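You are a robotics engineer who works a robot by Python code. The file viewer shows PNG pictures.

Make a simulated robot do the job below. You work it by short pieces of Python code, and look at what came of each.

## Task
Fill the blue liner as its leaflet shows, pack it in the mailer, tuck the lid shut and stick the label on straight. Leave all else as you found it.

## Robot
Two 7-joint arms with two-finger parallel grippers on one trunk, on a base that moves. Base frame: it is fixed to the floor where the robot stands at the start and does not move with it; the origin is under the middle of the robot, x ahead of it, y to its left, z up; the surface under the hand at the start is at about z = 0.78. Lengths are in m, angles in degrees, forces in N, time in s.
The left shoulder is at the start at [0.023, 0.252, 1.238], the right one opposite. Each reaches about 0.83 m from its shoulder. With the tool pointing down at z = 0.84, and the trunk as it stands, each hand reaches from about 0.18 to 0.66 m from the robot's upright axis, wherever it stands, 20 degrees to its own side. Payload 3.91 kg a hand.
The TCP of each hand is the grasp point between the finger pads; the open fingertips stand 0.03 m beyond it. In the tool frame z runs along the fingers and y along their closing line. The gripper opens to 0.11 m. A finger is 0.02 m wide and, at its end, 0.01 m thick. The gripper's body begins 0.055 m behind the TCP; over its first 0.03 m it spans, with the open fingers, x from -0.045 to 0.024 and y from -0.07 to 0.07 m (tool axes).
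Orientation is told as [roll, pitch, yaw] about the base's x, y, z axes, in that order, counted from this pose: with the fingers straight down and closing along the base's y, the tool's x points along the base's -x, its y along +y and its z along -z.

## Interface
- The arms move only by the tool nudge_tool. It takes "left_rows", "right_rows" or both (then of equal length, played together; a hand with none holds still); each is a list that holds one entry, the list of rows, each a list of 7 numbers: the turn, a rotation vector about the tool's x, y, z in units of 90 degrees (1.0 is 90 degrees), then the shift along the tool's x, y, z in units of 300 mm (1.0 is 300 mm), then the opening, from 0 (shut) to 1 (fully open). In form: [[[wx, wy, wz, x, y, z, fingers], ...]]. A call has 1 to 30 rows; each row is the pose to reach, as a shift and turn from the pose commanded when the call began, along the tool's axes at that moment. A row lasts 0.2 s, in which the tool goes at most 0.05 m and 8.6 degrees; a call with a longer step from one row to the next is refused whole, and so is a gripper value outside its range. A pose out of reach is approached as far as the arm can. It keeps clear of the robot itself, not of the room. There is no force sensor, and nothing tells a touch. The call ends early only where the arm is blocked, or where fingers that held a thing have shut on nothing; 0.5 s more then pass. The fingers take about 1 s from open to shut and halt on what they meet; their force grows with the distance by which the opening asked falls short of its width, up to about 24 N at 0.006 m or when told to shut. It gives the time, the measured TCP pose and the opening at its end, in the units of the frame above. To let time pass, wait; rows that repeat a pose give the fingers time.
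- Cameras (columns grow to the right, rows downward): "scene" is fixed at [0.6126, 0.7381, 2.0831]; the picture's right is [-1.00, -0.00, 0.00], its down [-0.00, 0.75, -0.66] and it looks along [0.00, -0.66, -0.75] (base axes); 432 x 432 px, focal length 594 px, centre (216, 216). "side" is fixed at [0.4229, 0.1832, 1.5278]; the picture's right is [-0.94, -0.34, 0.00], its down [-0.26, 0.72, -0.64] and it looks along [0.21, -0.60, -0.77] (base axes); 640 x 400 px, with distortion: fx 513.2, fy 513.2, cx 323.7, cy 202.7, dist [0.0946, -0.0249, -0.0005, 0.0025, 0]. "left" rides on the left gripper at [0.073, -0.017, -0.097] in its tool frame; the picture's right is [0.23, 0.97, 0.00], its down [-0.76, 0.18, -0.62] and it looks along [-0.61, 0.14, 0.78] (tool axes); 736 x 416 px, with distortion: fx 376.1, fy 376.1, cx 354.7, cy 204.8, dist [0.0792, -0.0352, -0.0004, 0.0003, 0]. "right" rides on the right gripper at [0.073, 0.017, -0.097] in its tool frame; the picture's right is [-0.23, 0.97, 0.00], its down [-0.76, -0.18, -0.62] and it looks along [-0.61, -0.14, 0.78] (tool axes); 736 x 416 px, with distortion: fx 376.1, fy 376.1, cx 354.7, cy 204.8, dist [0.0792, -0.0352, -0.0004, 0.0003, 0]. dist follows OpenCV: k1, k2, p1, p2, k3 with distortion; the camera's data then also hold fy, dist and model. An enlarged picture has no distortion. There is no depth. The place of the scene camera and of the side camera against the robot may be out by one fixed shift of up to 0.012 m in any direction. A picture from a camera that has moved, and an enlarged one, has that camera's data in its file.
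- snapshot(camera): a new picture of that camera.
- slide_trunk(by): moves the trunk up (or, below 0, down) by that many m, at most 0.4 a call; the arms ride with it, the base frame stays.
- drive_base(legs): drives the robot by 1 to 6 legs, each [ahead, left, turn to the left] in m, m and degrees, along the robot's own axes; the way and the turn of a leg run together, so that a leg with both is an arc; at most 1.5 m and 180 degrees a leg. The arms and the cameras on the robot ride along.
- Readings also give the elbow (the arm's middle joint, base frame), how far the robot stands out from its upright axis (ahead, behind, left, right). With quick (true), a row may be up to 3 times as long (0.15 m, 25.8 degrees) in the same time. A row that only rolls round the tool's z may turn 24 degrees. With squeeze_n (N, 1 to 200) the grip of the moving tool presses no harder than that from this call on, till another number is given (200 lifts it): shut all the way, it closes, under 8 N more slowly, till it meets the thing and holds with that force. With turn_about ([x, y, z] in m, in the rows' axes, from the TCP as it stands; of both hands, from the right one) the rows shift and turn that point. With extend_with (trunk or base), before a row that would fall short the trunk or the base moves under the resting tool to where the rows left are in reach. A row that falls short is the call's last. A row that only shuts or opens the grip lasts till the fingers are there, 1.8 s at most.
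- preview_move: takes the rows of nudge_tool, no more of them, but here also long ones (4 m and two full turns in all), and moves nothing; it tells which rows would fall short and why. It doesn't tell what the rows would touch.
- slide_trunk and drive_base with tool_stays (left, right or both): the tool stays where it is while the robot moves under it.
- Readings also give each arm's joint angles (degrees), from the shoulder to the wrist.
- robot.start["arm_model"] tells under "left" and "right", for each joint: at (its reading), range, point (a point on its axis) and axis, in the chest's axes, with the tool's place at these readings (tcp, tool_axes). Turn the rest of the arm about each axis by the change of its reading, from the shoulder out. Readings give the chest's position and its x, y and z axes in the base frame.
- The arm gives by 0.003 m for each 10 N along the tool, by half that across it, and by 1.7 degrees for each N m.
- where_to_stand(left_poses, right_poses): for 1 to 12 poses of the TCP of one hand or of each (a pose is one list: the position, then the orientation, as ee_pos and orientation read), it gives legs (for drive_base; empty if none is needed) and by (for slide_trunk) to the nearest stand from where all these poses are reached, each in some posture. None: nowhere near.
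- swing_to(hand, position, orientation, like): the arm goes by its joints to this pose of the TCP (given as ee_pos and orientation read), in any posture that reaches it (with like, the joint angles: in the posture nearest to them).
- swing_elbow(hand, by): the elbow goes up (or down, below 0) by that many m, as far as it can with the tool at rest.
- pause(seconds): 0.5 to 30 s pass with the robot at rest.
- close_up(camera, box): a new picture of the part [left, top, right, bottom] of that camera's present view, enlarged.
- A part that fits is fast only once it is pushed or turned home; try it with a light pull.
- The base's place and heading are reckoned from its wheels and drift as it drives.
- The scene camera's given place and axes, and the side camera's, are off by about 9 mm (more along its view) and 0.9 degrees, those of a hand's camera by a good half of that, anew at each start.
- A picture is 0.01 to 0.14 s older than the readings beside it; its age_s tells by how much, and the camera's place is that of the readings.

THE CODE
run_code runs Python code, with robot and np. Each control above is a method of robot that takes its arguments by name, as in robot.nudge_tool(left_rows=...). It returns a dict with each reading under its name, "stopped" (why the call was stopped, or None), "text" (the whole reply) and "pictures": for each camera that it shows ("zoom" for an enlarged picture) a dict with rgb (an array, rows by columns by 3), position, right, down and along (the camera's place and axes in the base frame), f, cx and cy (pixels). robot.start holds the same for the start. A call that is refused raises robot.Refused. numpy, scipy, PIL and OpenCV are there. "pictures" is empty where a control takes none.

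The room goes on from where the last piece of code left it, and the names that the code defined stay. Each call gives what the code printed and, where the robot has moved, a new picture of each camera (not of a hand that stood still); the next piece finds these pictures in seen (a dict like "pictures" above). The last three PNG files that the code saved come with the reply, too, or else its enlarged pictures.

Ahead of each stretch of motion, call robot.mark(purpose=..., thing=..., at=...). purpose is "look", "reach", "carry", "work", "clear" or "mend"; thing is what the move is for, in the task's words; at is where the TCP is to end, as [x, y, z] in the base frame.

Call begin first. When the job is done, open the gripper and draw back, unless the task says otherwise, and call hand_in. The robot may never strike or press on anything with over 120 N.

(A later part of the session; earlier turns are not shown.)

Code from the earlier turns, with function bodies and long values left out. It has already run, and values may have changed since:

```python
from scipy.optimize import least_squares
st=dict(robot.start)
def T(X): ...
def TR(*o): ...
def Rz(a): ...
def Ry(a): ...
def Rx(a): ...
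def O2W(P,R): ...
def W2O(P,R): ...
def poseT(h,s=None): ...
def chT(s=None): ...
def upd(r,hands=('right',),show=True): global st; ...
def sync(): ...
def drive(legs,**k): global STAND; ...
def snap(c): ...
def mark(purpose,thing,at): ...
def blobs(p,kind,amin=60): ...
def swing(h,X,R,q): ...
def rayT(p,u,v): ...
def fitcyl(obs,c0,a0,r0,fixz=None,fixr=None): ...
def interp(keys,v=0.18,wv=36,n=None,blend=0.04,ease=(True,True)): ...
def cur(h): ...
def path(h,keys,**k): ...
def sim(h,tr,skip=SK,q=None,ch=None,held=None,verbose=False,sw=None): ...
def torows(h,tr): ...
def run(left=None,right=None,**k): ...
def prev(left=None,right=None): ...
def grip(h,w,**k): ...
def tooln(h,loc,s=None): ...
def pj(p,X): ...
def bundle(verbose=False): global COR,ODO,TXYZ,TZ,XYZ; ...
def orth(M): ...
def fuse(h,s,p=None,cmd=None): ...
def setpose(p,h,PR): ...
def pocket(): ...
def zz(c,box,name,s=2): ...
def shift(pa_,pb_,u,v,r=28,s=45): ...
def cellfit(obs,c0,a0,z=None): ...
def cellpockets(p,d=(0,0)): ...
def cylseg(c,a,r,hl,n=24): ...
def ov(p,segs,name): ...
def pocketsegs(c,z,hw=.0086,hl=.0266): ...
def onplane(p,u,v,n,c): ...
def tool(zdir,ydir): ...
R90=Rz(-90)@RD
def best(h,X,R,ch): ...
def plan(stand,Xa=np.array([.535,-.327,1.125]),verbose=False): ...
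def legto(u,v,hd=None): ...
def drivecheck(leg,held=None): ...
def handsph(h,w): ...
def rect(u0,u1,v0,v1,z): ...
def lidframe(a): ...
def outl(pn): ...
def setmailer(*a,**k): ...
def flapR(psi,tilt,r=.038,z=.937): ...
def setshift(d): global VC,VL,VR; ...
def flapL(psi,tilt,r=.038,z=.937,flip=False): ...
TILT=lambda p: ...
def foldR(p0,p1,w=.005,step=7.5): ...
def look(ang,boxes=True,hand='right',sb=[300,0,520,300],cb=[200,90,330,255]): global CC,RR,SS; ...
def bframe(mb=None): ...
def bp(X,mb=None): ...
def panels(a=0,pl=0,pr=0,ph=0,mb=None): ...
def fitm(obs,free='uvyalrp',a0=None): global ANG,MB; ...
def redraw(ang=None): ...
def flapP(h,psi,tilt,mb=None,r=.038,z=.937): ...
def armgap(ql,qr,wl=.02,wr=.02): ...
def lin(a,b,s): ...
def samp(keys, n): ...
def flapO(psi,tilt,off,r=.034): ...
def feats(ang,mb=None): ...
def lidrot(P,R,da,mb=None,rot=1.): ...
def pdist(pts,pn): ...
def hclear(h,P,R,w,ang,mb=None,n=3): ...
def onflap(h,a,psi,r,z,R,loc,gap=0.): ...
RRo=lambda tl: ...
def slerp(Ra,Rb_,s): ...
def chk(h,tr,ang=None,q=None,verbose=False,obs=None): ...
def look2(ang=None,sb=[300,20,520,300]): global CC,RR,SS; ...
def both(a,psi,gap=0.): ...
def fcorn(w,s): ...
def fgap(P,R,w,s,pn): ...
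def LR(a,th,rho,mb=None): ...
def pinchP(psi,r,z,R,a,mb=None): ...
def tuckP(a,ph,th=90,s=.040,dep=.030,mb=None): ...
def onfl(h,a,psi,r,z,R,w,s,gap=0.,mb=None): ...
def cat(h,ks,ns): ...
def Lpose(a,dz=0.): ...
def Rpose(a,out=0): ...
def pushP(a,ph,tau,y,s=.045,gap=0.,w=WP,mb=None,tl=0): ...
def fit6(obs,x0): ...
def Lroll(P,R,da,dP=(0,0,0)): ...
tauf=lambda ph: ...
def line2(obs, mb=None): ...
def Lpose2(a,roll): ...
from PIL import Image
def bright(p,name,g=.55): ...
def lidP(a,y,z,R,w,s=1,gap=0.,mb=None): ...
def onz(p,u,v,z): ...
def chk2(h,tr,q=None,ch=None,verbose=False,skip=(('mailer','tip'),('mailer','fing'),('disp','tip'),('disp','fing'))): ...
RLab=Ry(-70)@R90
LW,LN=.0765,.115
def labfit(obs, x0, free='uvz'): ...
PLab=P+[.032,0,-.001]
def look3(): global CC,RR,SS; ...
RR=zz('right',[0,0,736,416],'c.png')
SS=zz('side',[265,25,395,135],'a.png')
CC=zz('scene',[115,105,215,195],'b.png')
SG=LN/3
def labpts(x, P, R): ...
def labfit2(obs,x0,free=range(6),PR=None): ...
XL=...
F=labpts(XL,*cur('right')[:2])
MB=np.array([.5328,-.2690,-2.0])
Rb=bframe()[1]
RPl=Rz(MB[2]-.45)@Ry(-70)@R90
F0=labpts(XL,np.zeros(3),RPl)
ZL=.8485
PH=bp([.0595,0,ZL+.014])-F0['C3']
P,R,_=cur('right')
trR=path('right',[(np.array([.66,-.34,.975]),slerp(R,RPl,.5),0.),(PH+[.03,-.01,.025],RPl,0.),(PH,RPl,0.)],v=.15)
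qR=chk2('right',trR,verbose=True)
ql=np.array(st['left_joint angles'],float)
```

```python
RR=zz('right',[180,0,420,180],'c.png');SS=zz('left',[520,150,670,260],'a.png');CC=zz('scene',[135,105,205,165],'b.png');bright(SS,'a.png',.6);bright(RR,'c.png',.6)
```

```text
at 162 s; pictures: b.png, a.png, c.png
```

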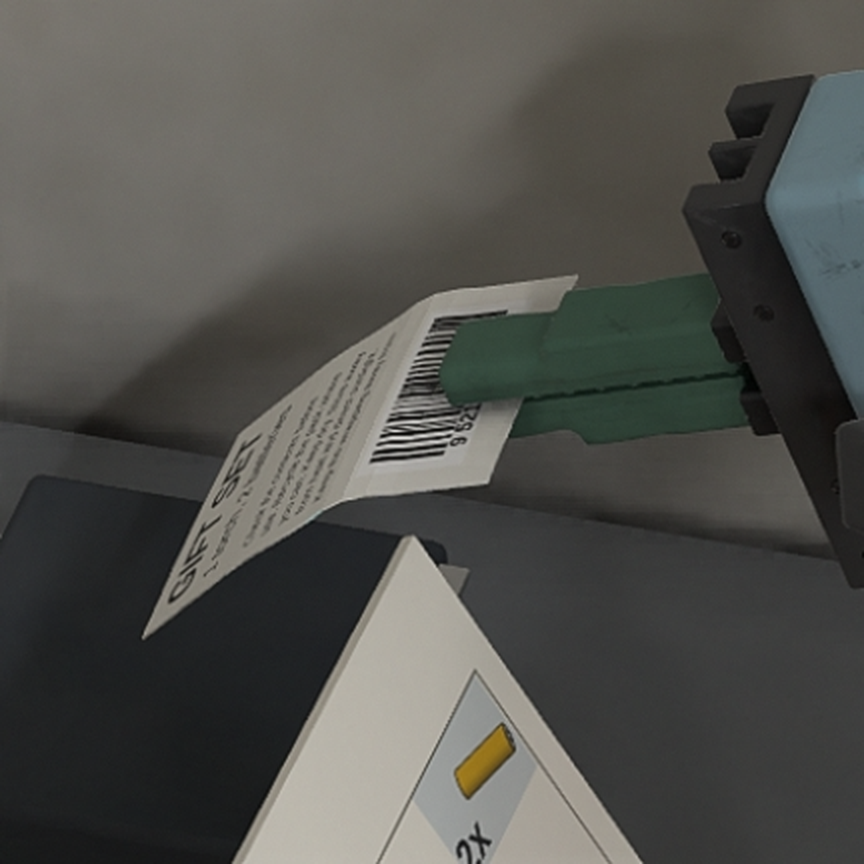

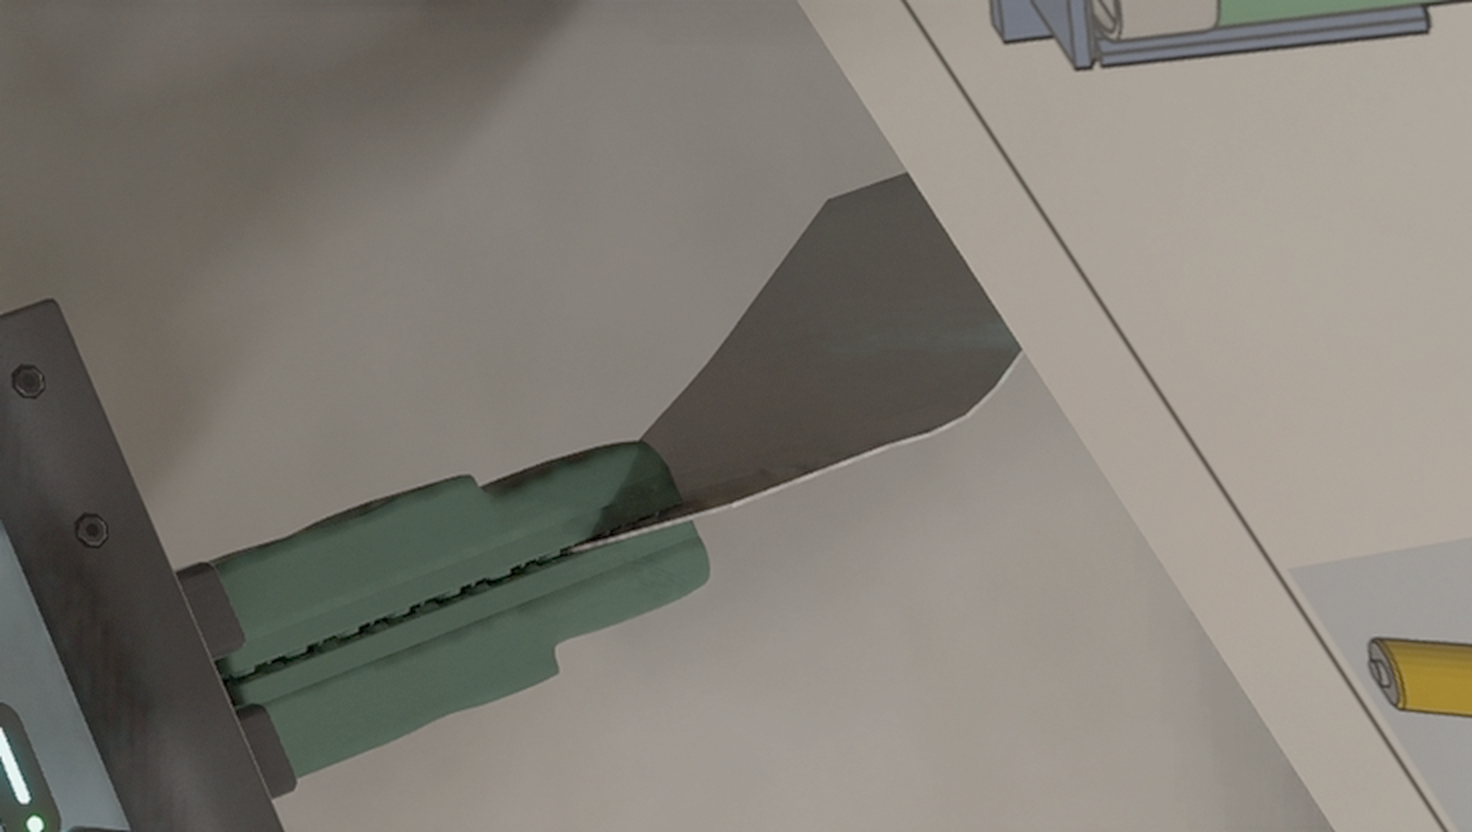

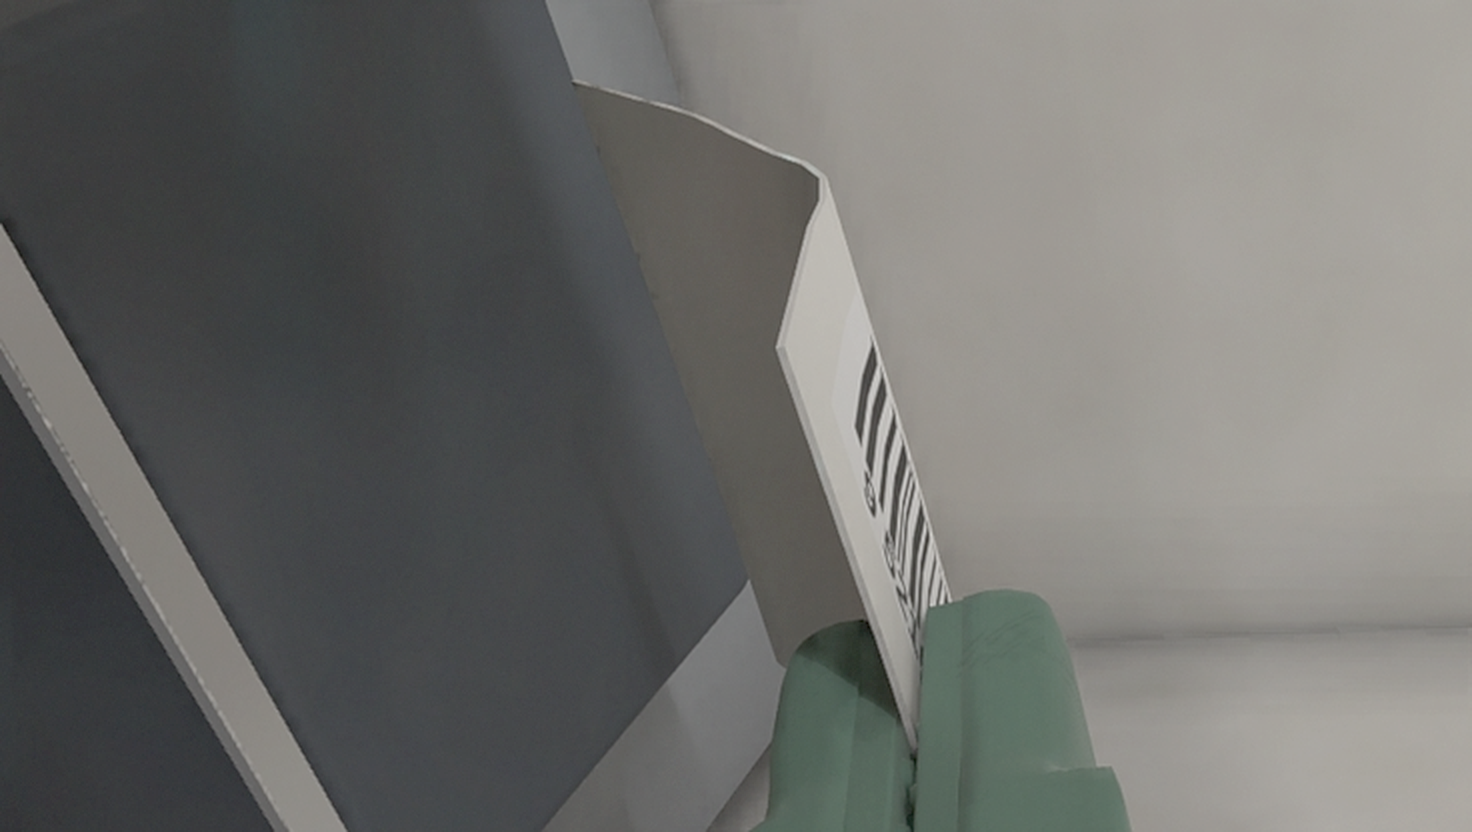

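```python
XL=labfit2([('L0',RR,779,347),('L1',RR,821,180),('L2',RR,693,115),('L3',RR,571,82),('R3',RR,778,662),('R0',CC,578,275),('L0',CC,490,484),('L1',CC,343,500),('R1',CC,428,295),('L3',CC,142,639),('R3',CC,244,429),('R3',SS,829,199),('L0',SS,570,548),('L1',SS,965,417)],[0,.017,.4,22,8,-.001])
F=labpts(XL,*cur('right')[:2]);print({k:np.round(F[k],4).tolist() for k in('C0','C1','C2','C3')})
F0=labpts(XL,np.zeros(3),RPl);PH=bp([.0595,0,ZL+.025])-F0['C3'];print(PH)
mark('carry','label',PH)
upd(robot.swing_elbow(hand='right',by=-.05),('right',))
P,R,_=cur('right');trR=path('right',[(np.array([.66,-.34,.985]),slerp(R,RPl,.5),0.),(PH+[.03,-.01,.02],RPl,0.),(PH,RPl,0.)],v=.13)
qR=chk2('right',trR);print(min(q[4] for q in qR));prev(right=trR)
r=run(right=trR)
def look4():
    global RR,SS,CC,LC
    LC=zz('left',[0,0,736,416],'d.png');CC=zz('scene',[215,150,325,260],'b.png');SS=zz('side',[330,130,510,305],'a.png');RR=zz('right',[0,0,736,416],'c.png');bright(SS,'a.png',.7);bright(LC,'d.png',.7);bright(RR,'c.png',.7)
look4()
```

```text
label in grip [-0.0012  0.023   2.2068 19.8569 10.6948 -0.0014] [ 3.4  1.9  0.9  2.2  1.   4.5  5.6  4.3  4.8  2.6  1.   3.7 17.   0.7]
{'C0': [0.8168, -0.3748, 0.9698], 'C1': [0.8528, -0.3733, 0.9567], 'C2': [0.8822, -0.3719, 0.9322], 'C3': [0.9065, -0.3706, 0.9026]}
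[ 0.4963 -0.2699  0.9444]
right t 164.0 [ 0.811  -0.3729  0.973 ] [ 69.9   0.3 -90.1] w 0.0 q [55.6, 4.5, -6.7, 57.7, -140.8, 35.0, -122.5] sw 172 (0.069, 'leaf', 'cam')
right 16 rows; room (0.07, 'leaf', 'cam') 0 q [  -5.    7.    0.  131. -154.   45. -108.] sw 170
-154.7872703332259
every row is in reach
right t 167.7 [ 0.4953 -0.2719  0.9442] [ 70.1  -0.4 -92.5] w 0.0 q [-4.9, 7.5, 0.6, 131.1, -153.2, 45.3, -108.8] sw 169 (0.073, 'mailer', 'body')
  err mm [-1.  -2.  -0.2] deg [-0.4  -0.08 -0.04]
at 168 s; pictures: scene, right, side, a.png, d.png, c.png
```

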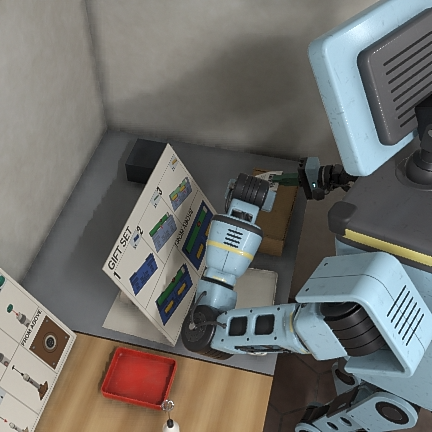

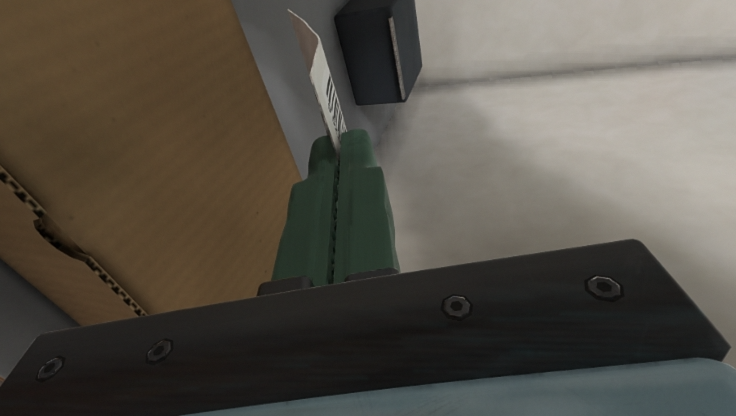

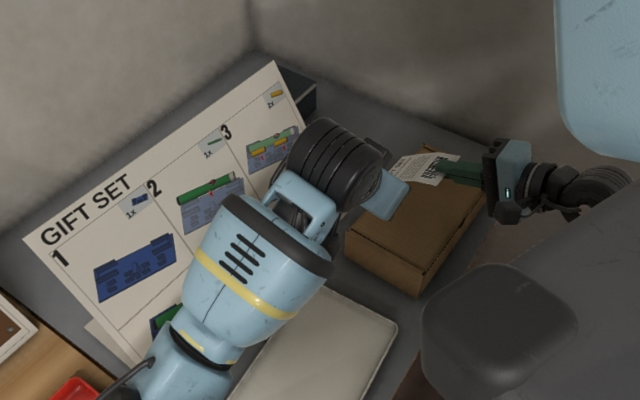

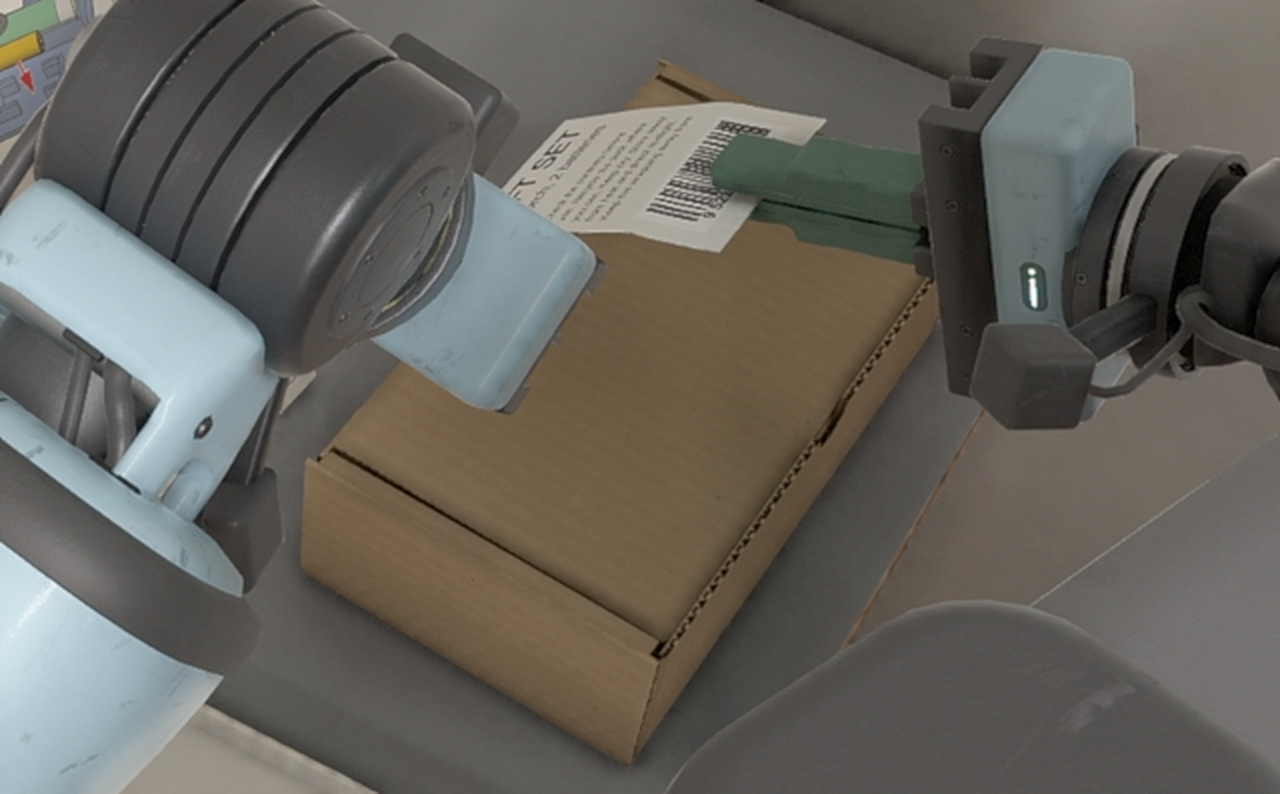

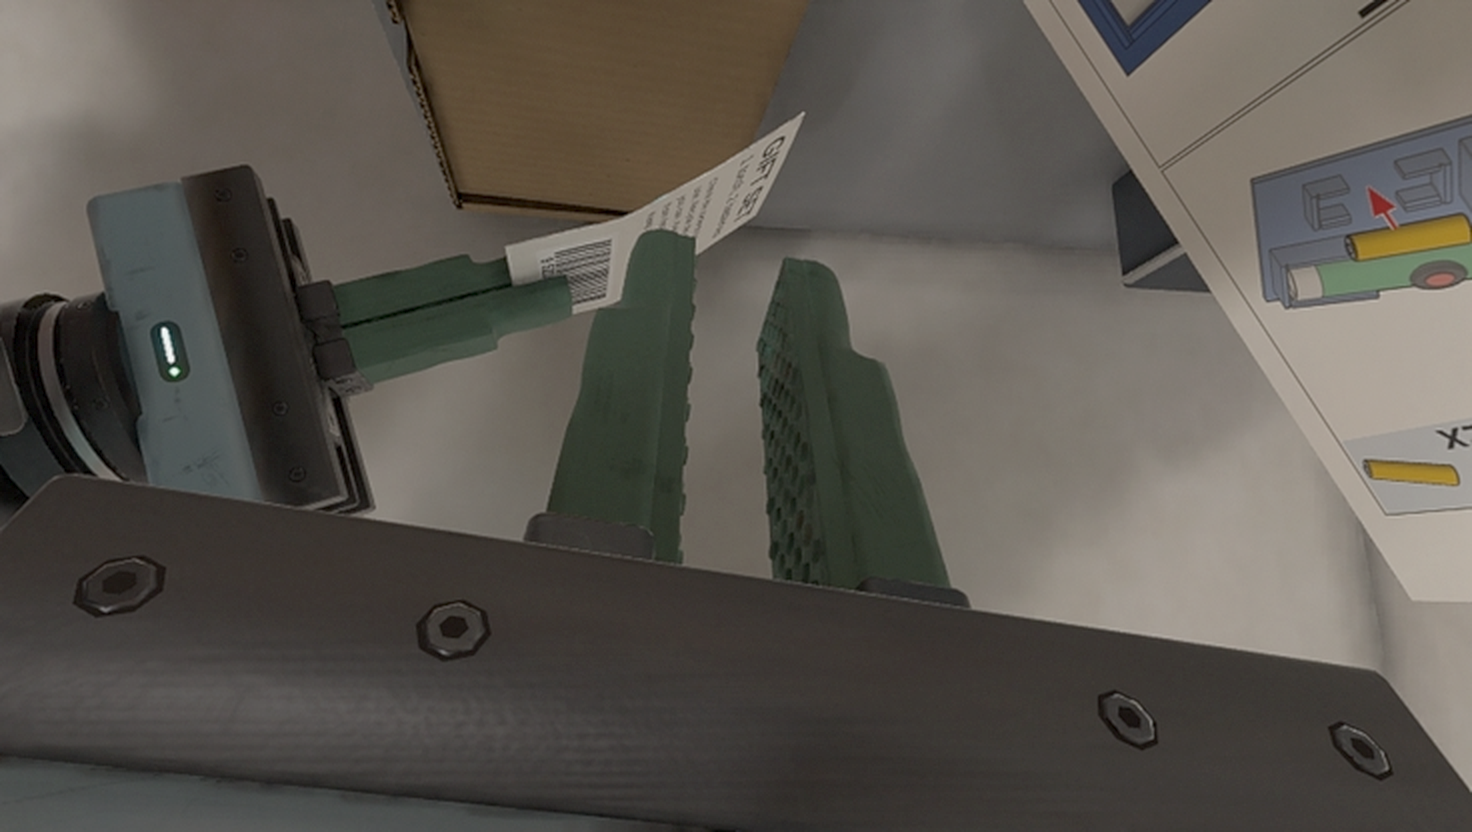

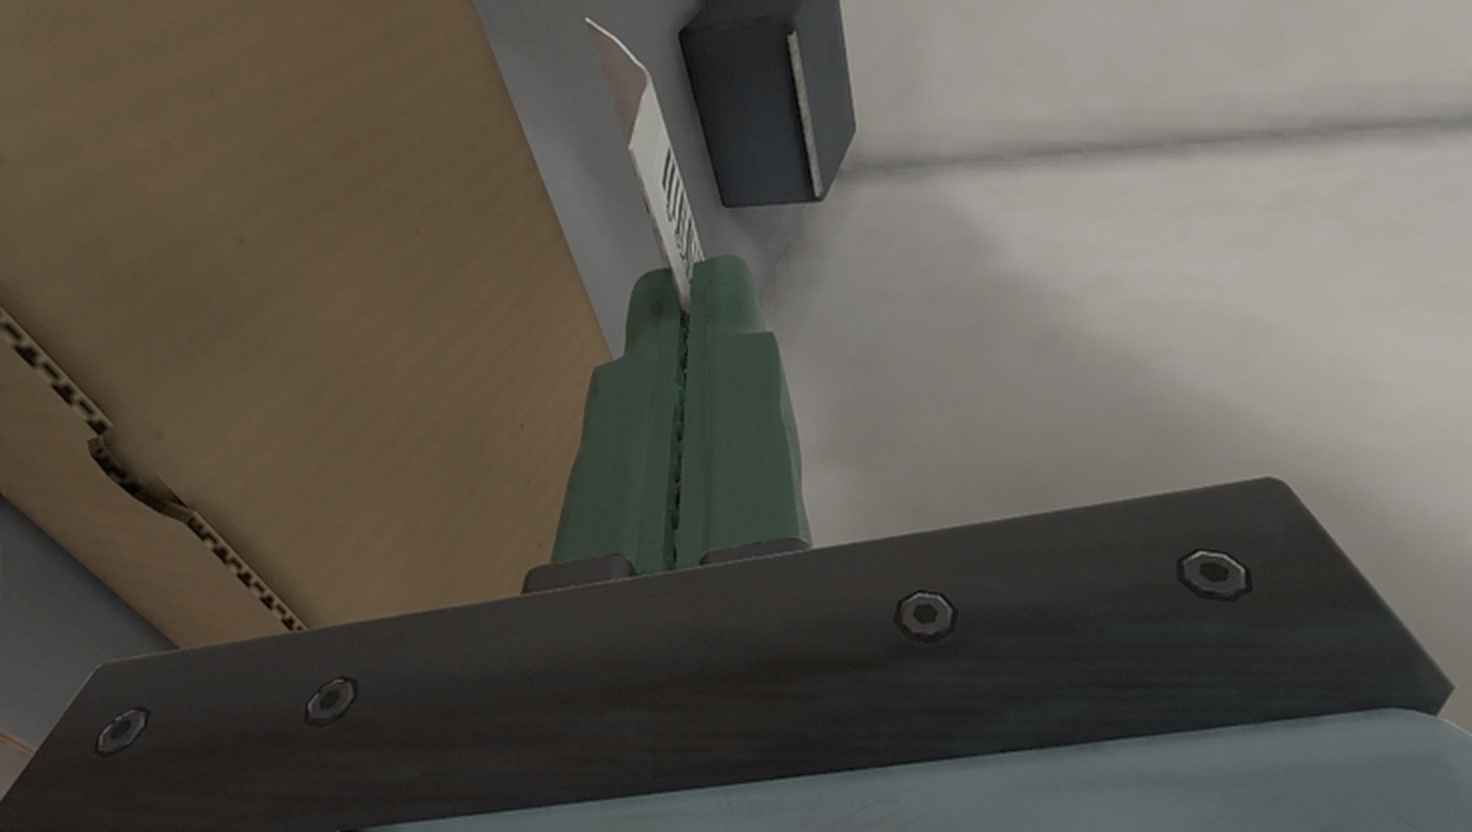

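```python
import time
ims=[]
for i in range(5):
    p=robot.close_up(camera='right',box=[250,0,370,100]);ims.append(p['pictures']['zoom']['rgb'][::3,300:1100:3]);print(p.get('t'),end=' ');time.sleep(.07)
Image.fromarray(np.hstack(ims)).save('b.png')
LC=zz('left',[170,20,420,170],'d.png');SS=zz('side',[375,135,500,230],'a.png');bright(SS,'a.png',.7);bright(LC,'d.png',.7);RR=zz('right',[0,0,736,416],'e.png');Image.fromarray(np.hstack(ims)).save('b.png');bright(SS,'a.png',.7);bright(LC,'d.png',.7)
```

```text
None None None None None
at 168 s; pictures: b.png, a.png, d.png
```

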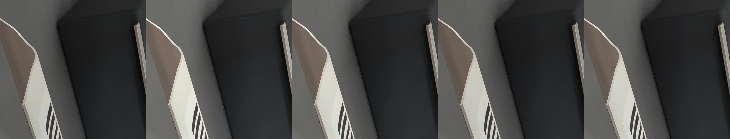

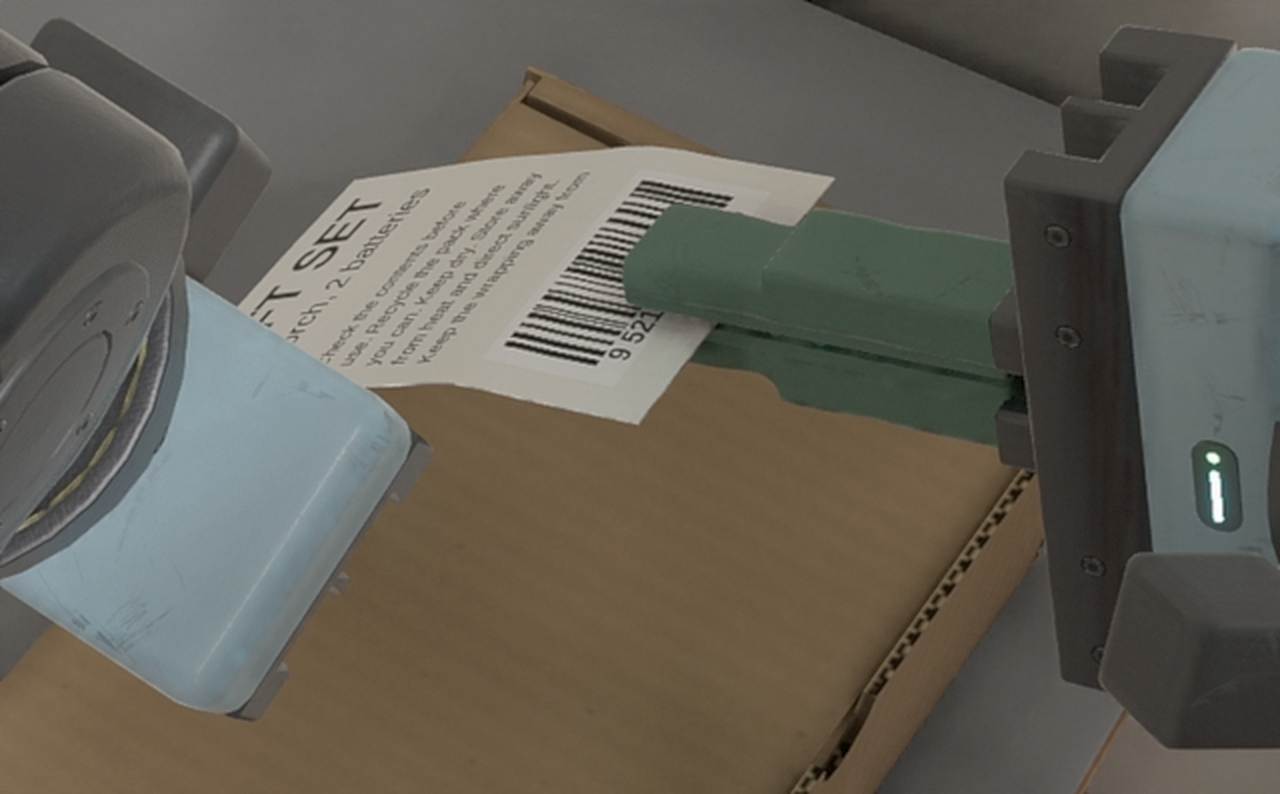

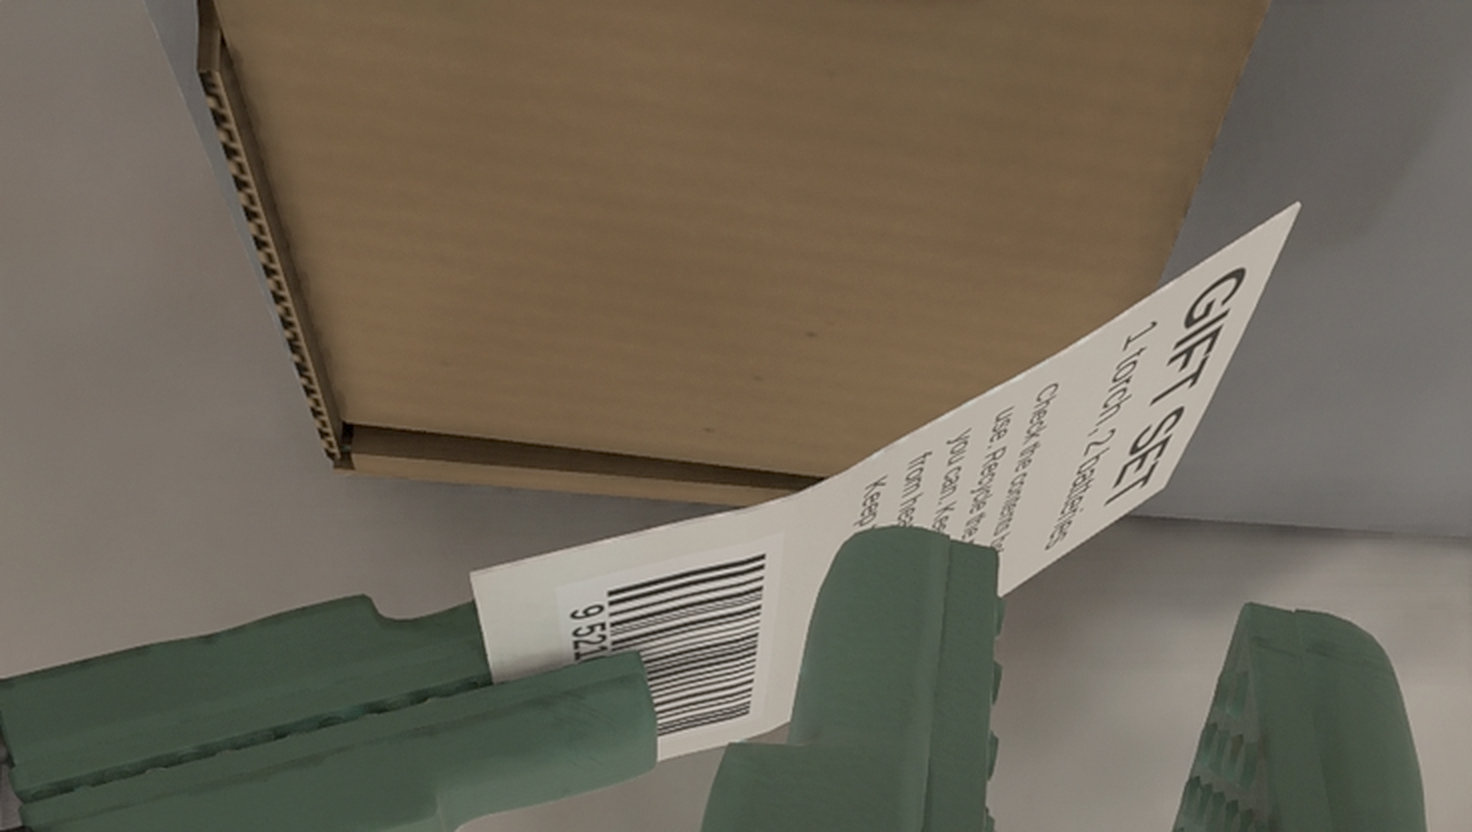

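```python
def hdir(p,a,b):
    A,B_=onz(p,*a,.85),onz(p,*b,.85);d=A-B_;d*=np.sign(d[1]);return round(-np.degrees(np.arctan2(d[0],d[1])),2)
def dir3(*obs):
    ns=[np.cross(rayT(p,*a)[1],rayT(p,*b)[1]) for p,a,b in obs];ns=[n/np.linalg.norm(n) for n in ns];d=np.linalg.svd(np.array(ns))[2][-1];d*=np.sign(d[1]);return round(-np.degrees(np.arctan2(d[0],d[1])),2),round(np.degrees(np.arcsin(d[2])),2)
print('side: label front',hdir(SS,(640,423),(835,177)),'far',hdir(SS,(240,302),(355,180)),'wall',hdir(SS,(886,690),(1034,486)),'hinge',hdir(SS,(0,682),(520,96)))
print('left: far',hdir(LC,(1301,202),(1166,487)),'front',hdir(LC,(470,572),(493,682)),'wall',hdir(LC,(199,73),(327,458)),'hinge',hdir(LC,(1270,0),(1162,280)))
print('3d label',dir3((SS,(640,423),(835,177)),(SS,(240,302),(355,180)),(LC,(1301,202),(1166,487)),(LC,(470,572),(493,682))),'box',dir3((SS,(886,690),(1034,486)),(SS,(0,682),(520,96)),(LC,(199,73),(327,458)),(LC,(1270,0),(1162,280))))
L0=T(TR((SS,640,423),(LC,470,572))[0]);R3=T(TR((SS,355,180),(LC,1166,487))[0]);L3=T(TR((RR,586,18),(LC,1301,202))[0]);FR=T(TR((LC,334,468),(SS,1034,486))[0])
loc=lambda X:np.round(Rb.T@(X-bframe()[0]),4)
print(loc(L0),loc(R3),loc(L3))
XL=labfit2([('L0',RR,630,148),('L3',RR,586,18),('L0',SS,640,423),('R0',SS,835,177),('R3',SS,355,180),('L0',LC,470,572),('L3',LC,1301,202),('R3',LC,1166,487),('L1-L2',LC,930,432),('R1-R2',SS,560,152)],[0,.016,.4,12,6,-.001])
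F=labpts(XL,.5*(cur('right')[0]+poseT('right')[0]),cur('right')[1]);print({k:loc(F[k]).tolist() for k in('C0','C1','C2','C3')})
```

```text
side: label front -1.9 far -3.19 wall -2.48 hinge -2.25
left: far -1.79 front -2.42 wall -2.19 hinge -1.67
3d label (np.float64(-2.33), np.float64(-0.03)) box (np.float64(-2.18), np.float64(-0.21))
[-0.0262  0.0343  0.9407] [ 0.0685 -0.0394  0.8857] [0.0693 0.0332 0.8831]
label in grip [-0.0005  0.0196 -0.3274 12.8483  7.8641  0.0004] [0.4 0.3 0.4 1.2 0.8 0.5 1.6 1.1 0.4 0.7]
{'C0': [-0.027, -0.0038, 0.9412], 'C1': [0.009, -0.0043, 0.928], 'C2': [0.0412, -0.0048, 0.9072], 'C3': [0.0703, -0.0052, 0.8822]}
at 168 s; pictures: none, as the robot has not moved
```

```python
P,R,_=cur('right');R2=Rz(.25)@R
trR=path('right',[(P+Rb@[-.008,.004,-.02],R2,0.,.06),(P+Rb@[-.008,.004,-.032],R2,0.,.03),(P+Rb@[-.012,.004,-.042],R2,0.,.03)])
mark('carry','label',trR[-1][0]);r=run(right=trR)
def look5():
    global RR,SS,LC
    LC=zz('left',[130,0,430,170],'d.png');SS=zz('side',[360,150,500,270],'a.png');RR=zz('right',[0,0,736,416],'c.png');bright(SS,'a.png',.7);bright(LC,'d.png',.7);bright(RR,'c.png',.7)
look5()
```

```text
right t 169.7 [ 0.4839 -0.2687  0.901 ] [ 70.   -0.3 -92. ] w 0.0 q [-9.1, 9.5, -1.0, 126.1, -150.3, 36.0, -112.0] sw 166 (0.036, 'mailer', 'tip')
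  err mm [-0.5 -3.2 -1.4] deg [-0.3   0.01  0.21]
at 170 s; pictures: scene, right, side, a.png, d.png, c.png
```

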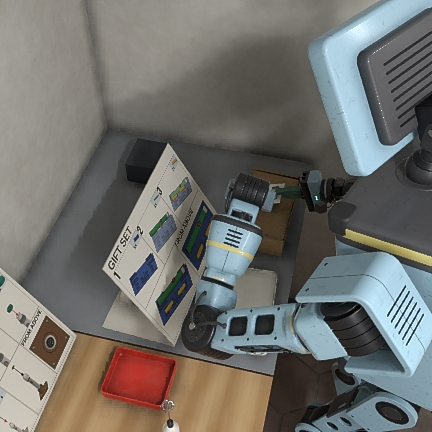

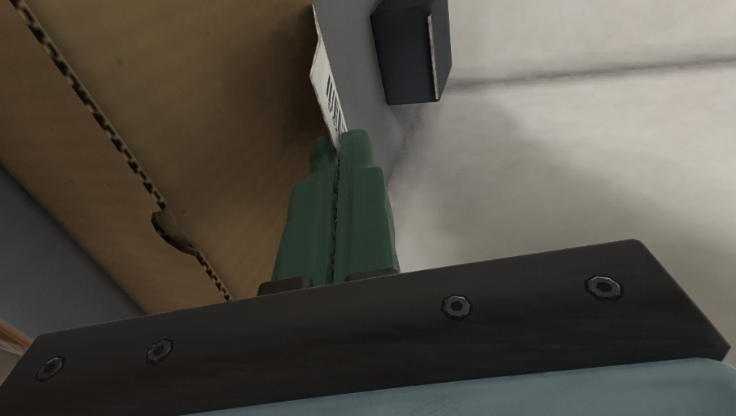

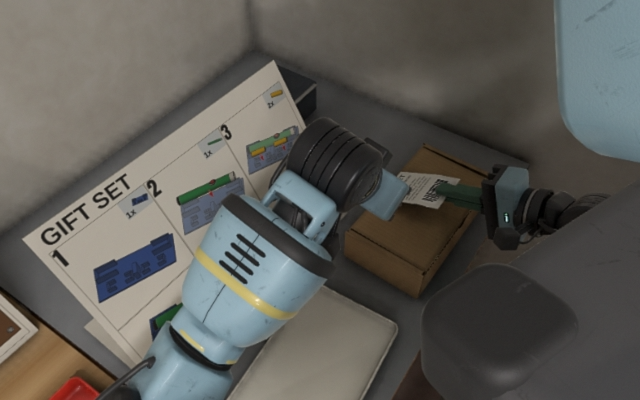

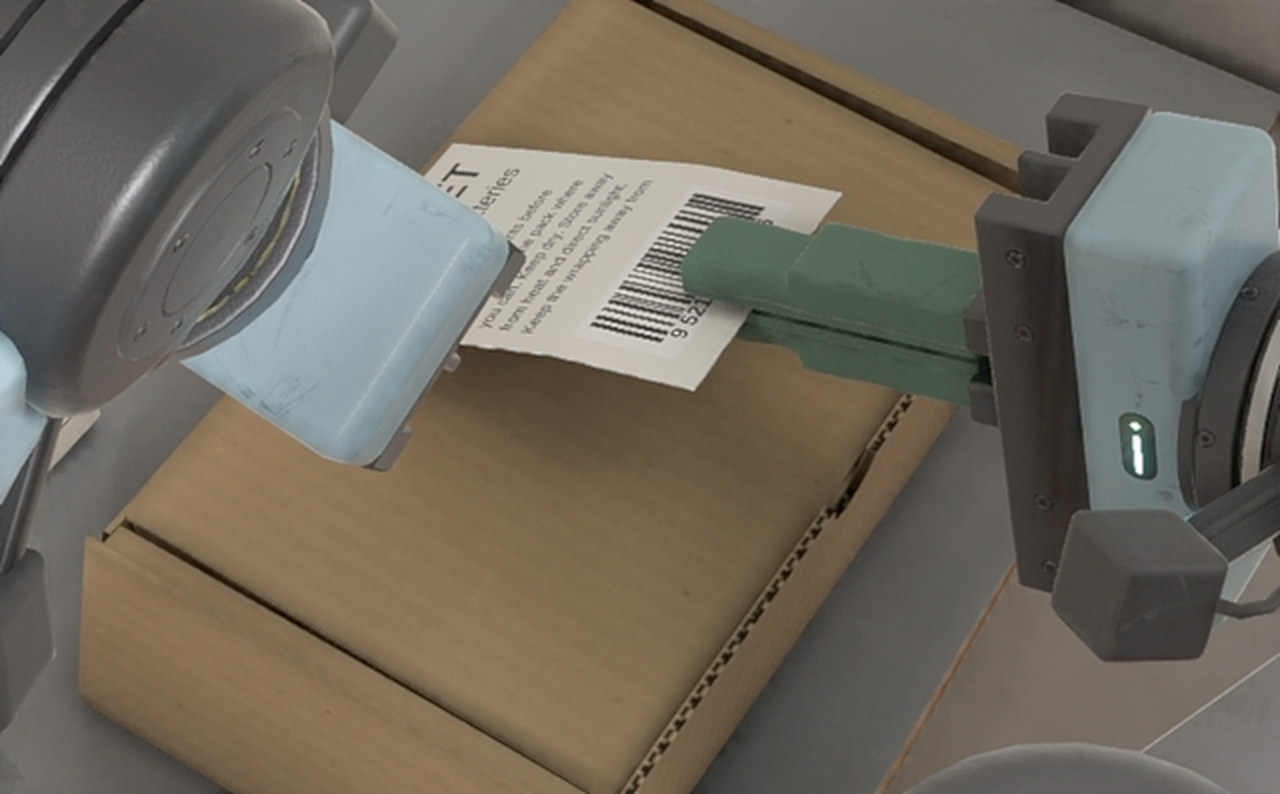

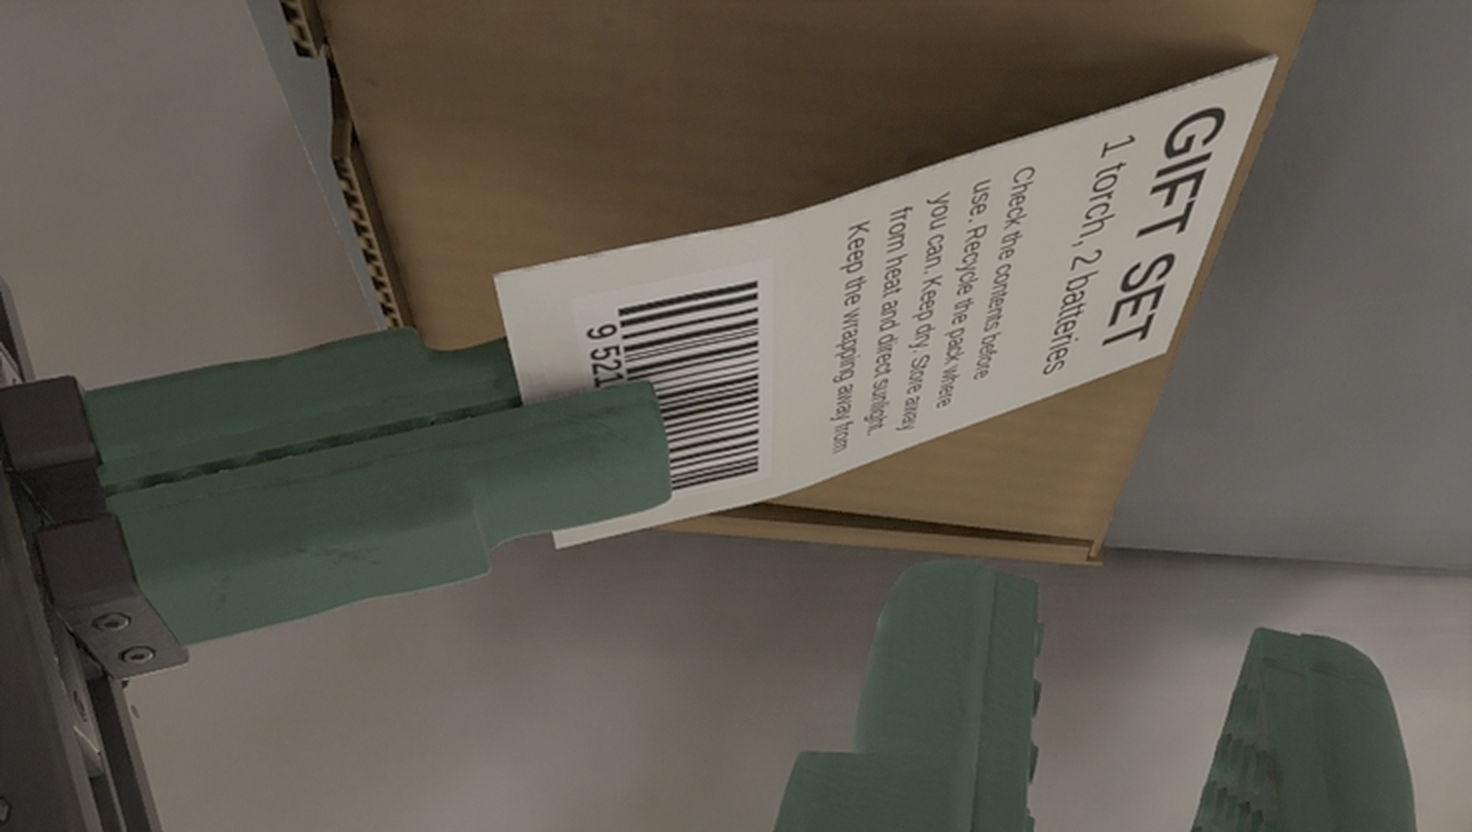

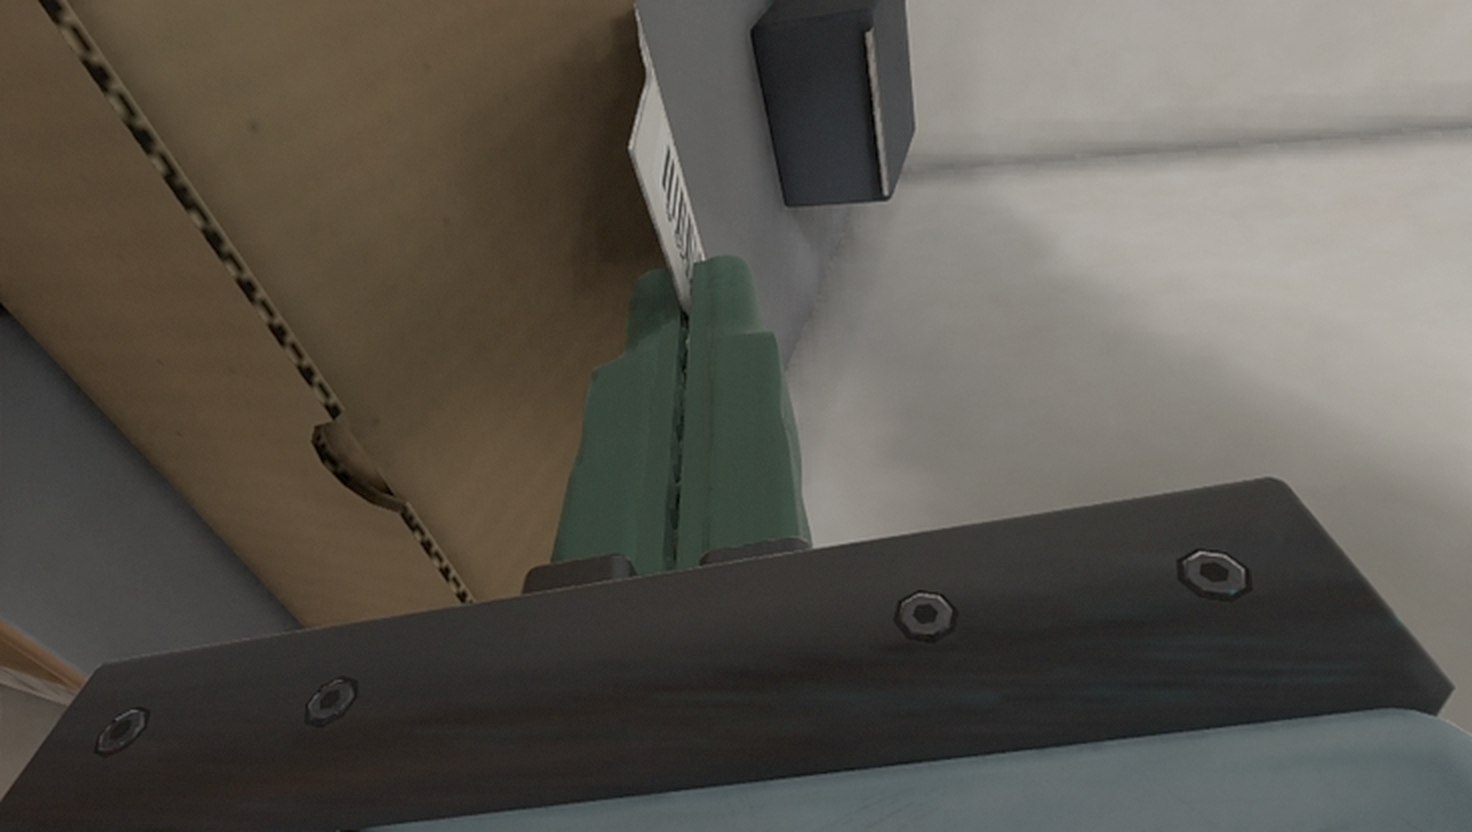

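```python
print([loc(onz(LC,u,v,.8505)).tolist() for u,v in((1278,56),(1165,353),(1316,0),(1110,520))],loc(T(TR((SS,696,390),(LC,494,274))[0])),loc(T(TR((SS,842,192),(LC,555,548))[0])),loc(T(TR((SS,451,143),(LC,1165,353))[0])))
P,R,_=cur('right')
trR=path('right',[(P+Rb@[-.007,0,-.002],R,0.,.02),(P+Rb@[-.0135,0,-.014],R,0.,.03)])
mark('carry','label',trR[-1][0]);r=run(right=trR);look5()
```

```text
[[0.0655, 0.0348, 0.8505], [0.0657, -0.0425, 0.8505], [0.0677, 0.0462, 0.8505], [0.0676, -0.1081, 0.8505]] [-0.038   0.0386  0.8993] [-0.0377 -0.0358  0.9009] [ 0.0636 -0.0315  0.8575]
right t 171.3 [ 0.4696 -0.2673  0.8881] [ 70.   -0.4 -92.1] w 0.0 q [-11.7, 10.3, -0.7, 125.4, -148.0, 32.7, -114.3] sw 164 (0.022, 'mailer', 'tip')
  err mm [-1.4 -2.3 -0.3] deg [-0.4   0.01  0.11]
at 171 s; pictures: scene, right, side, a.png, d.png, c.png
```

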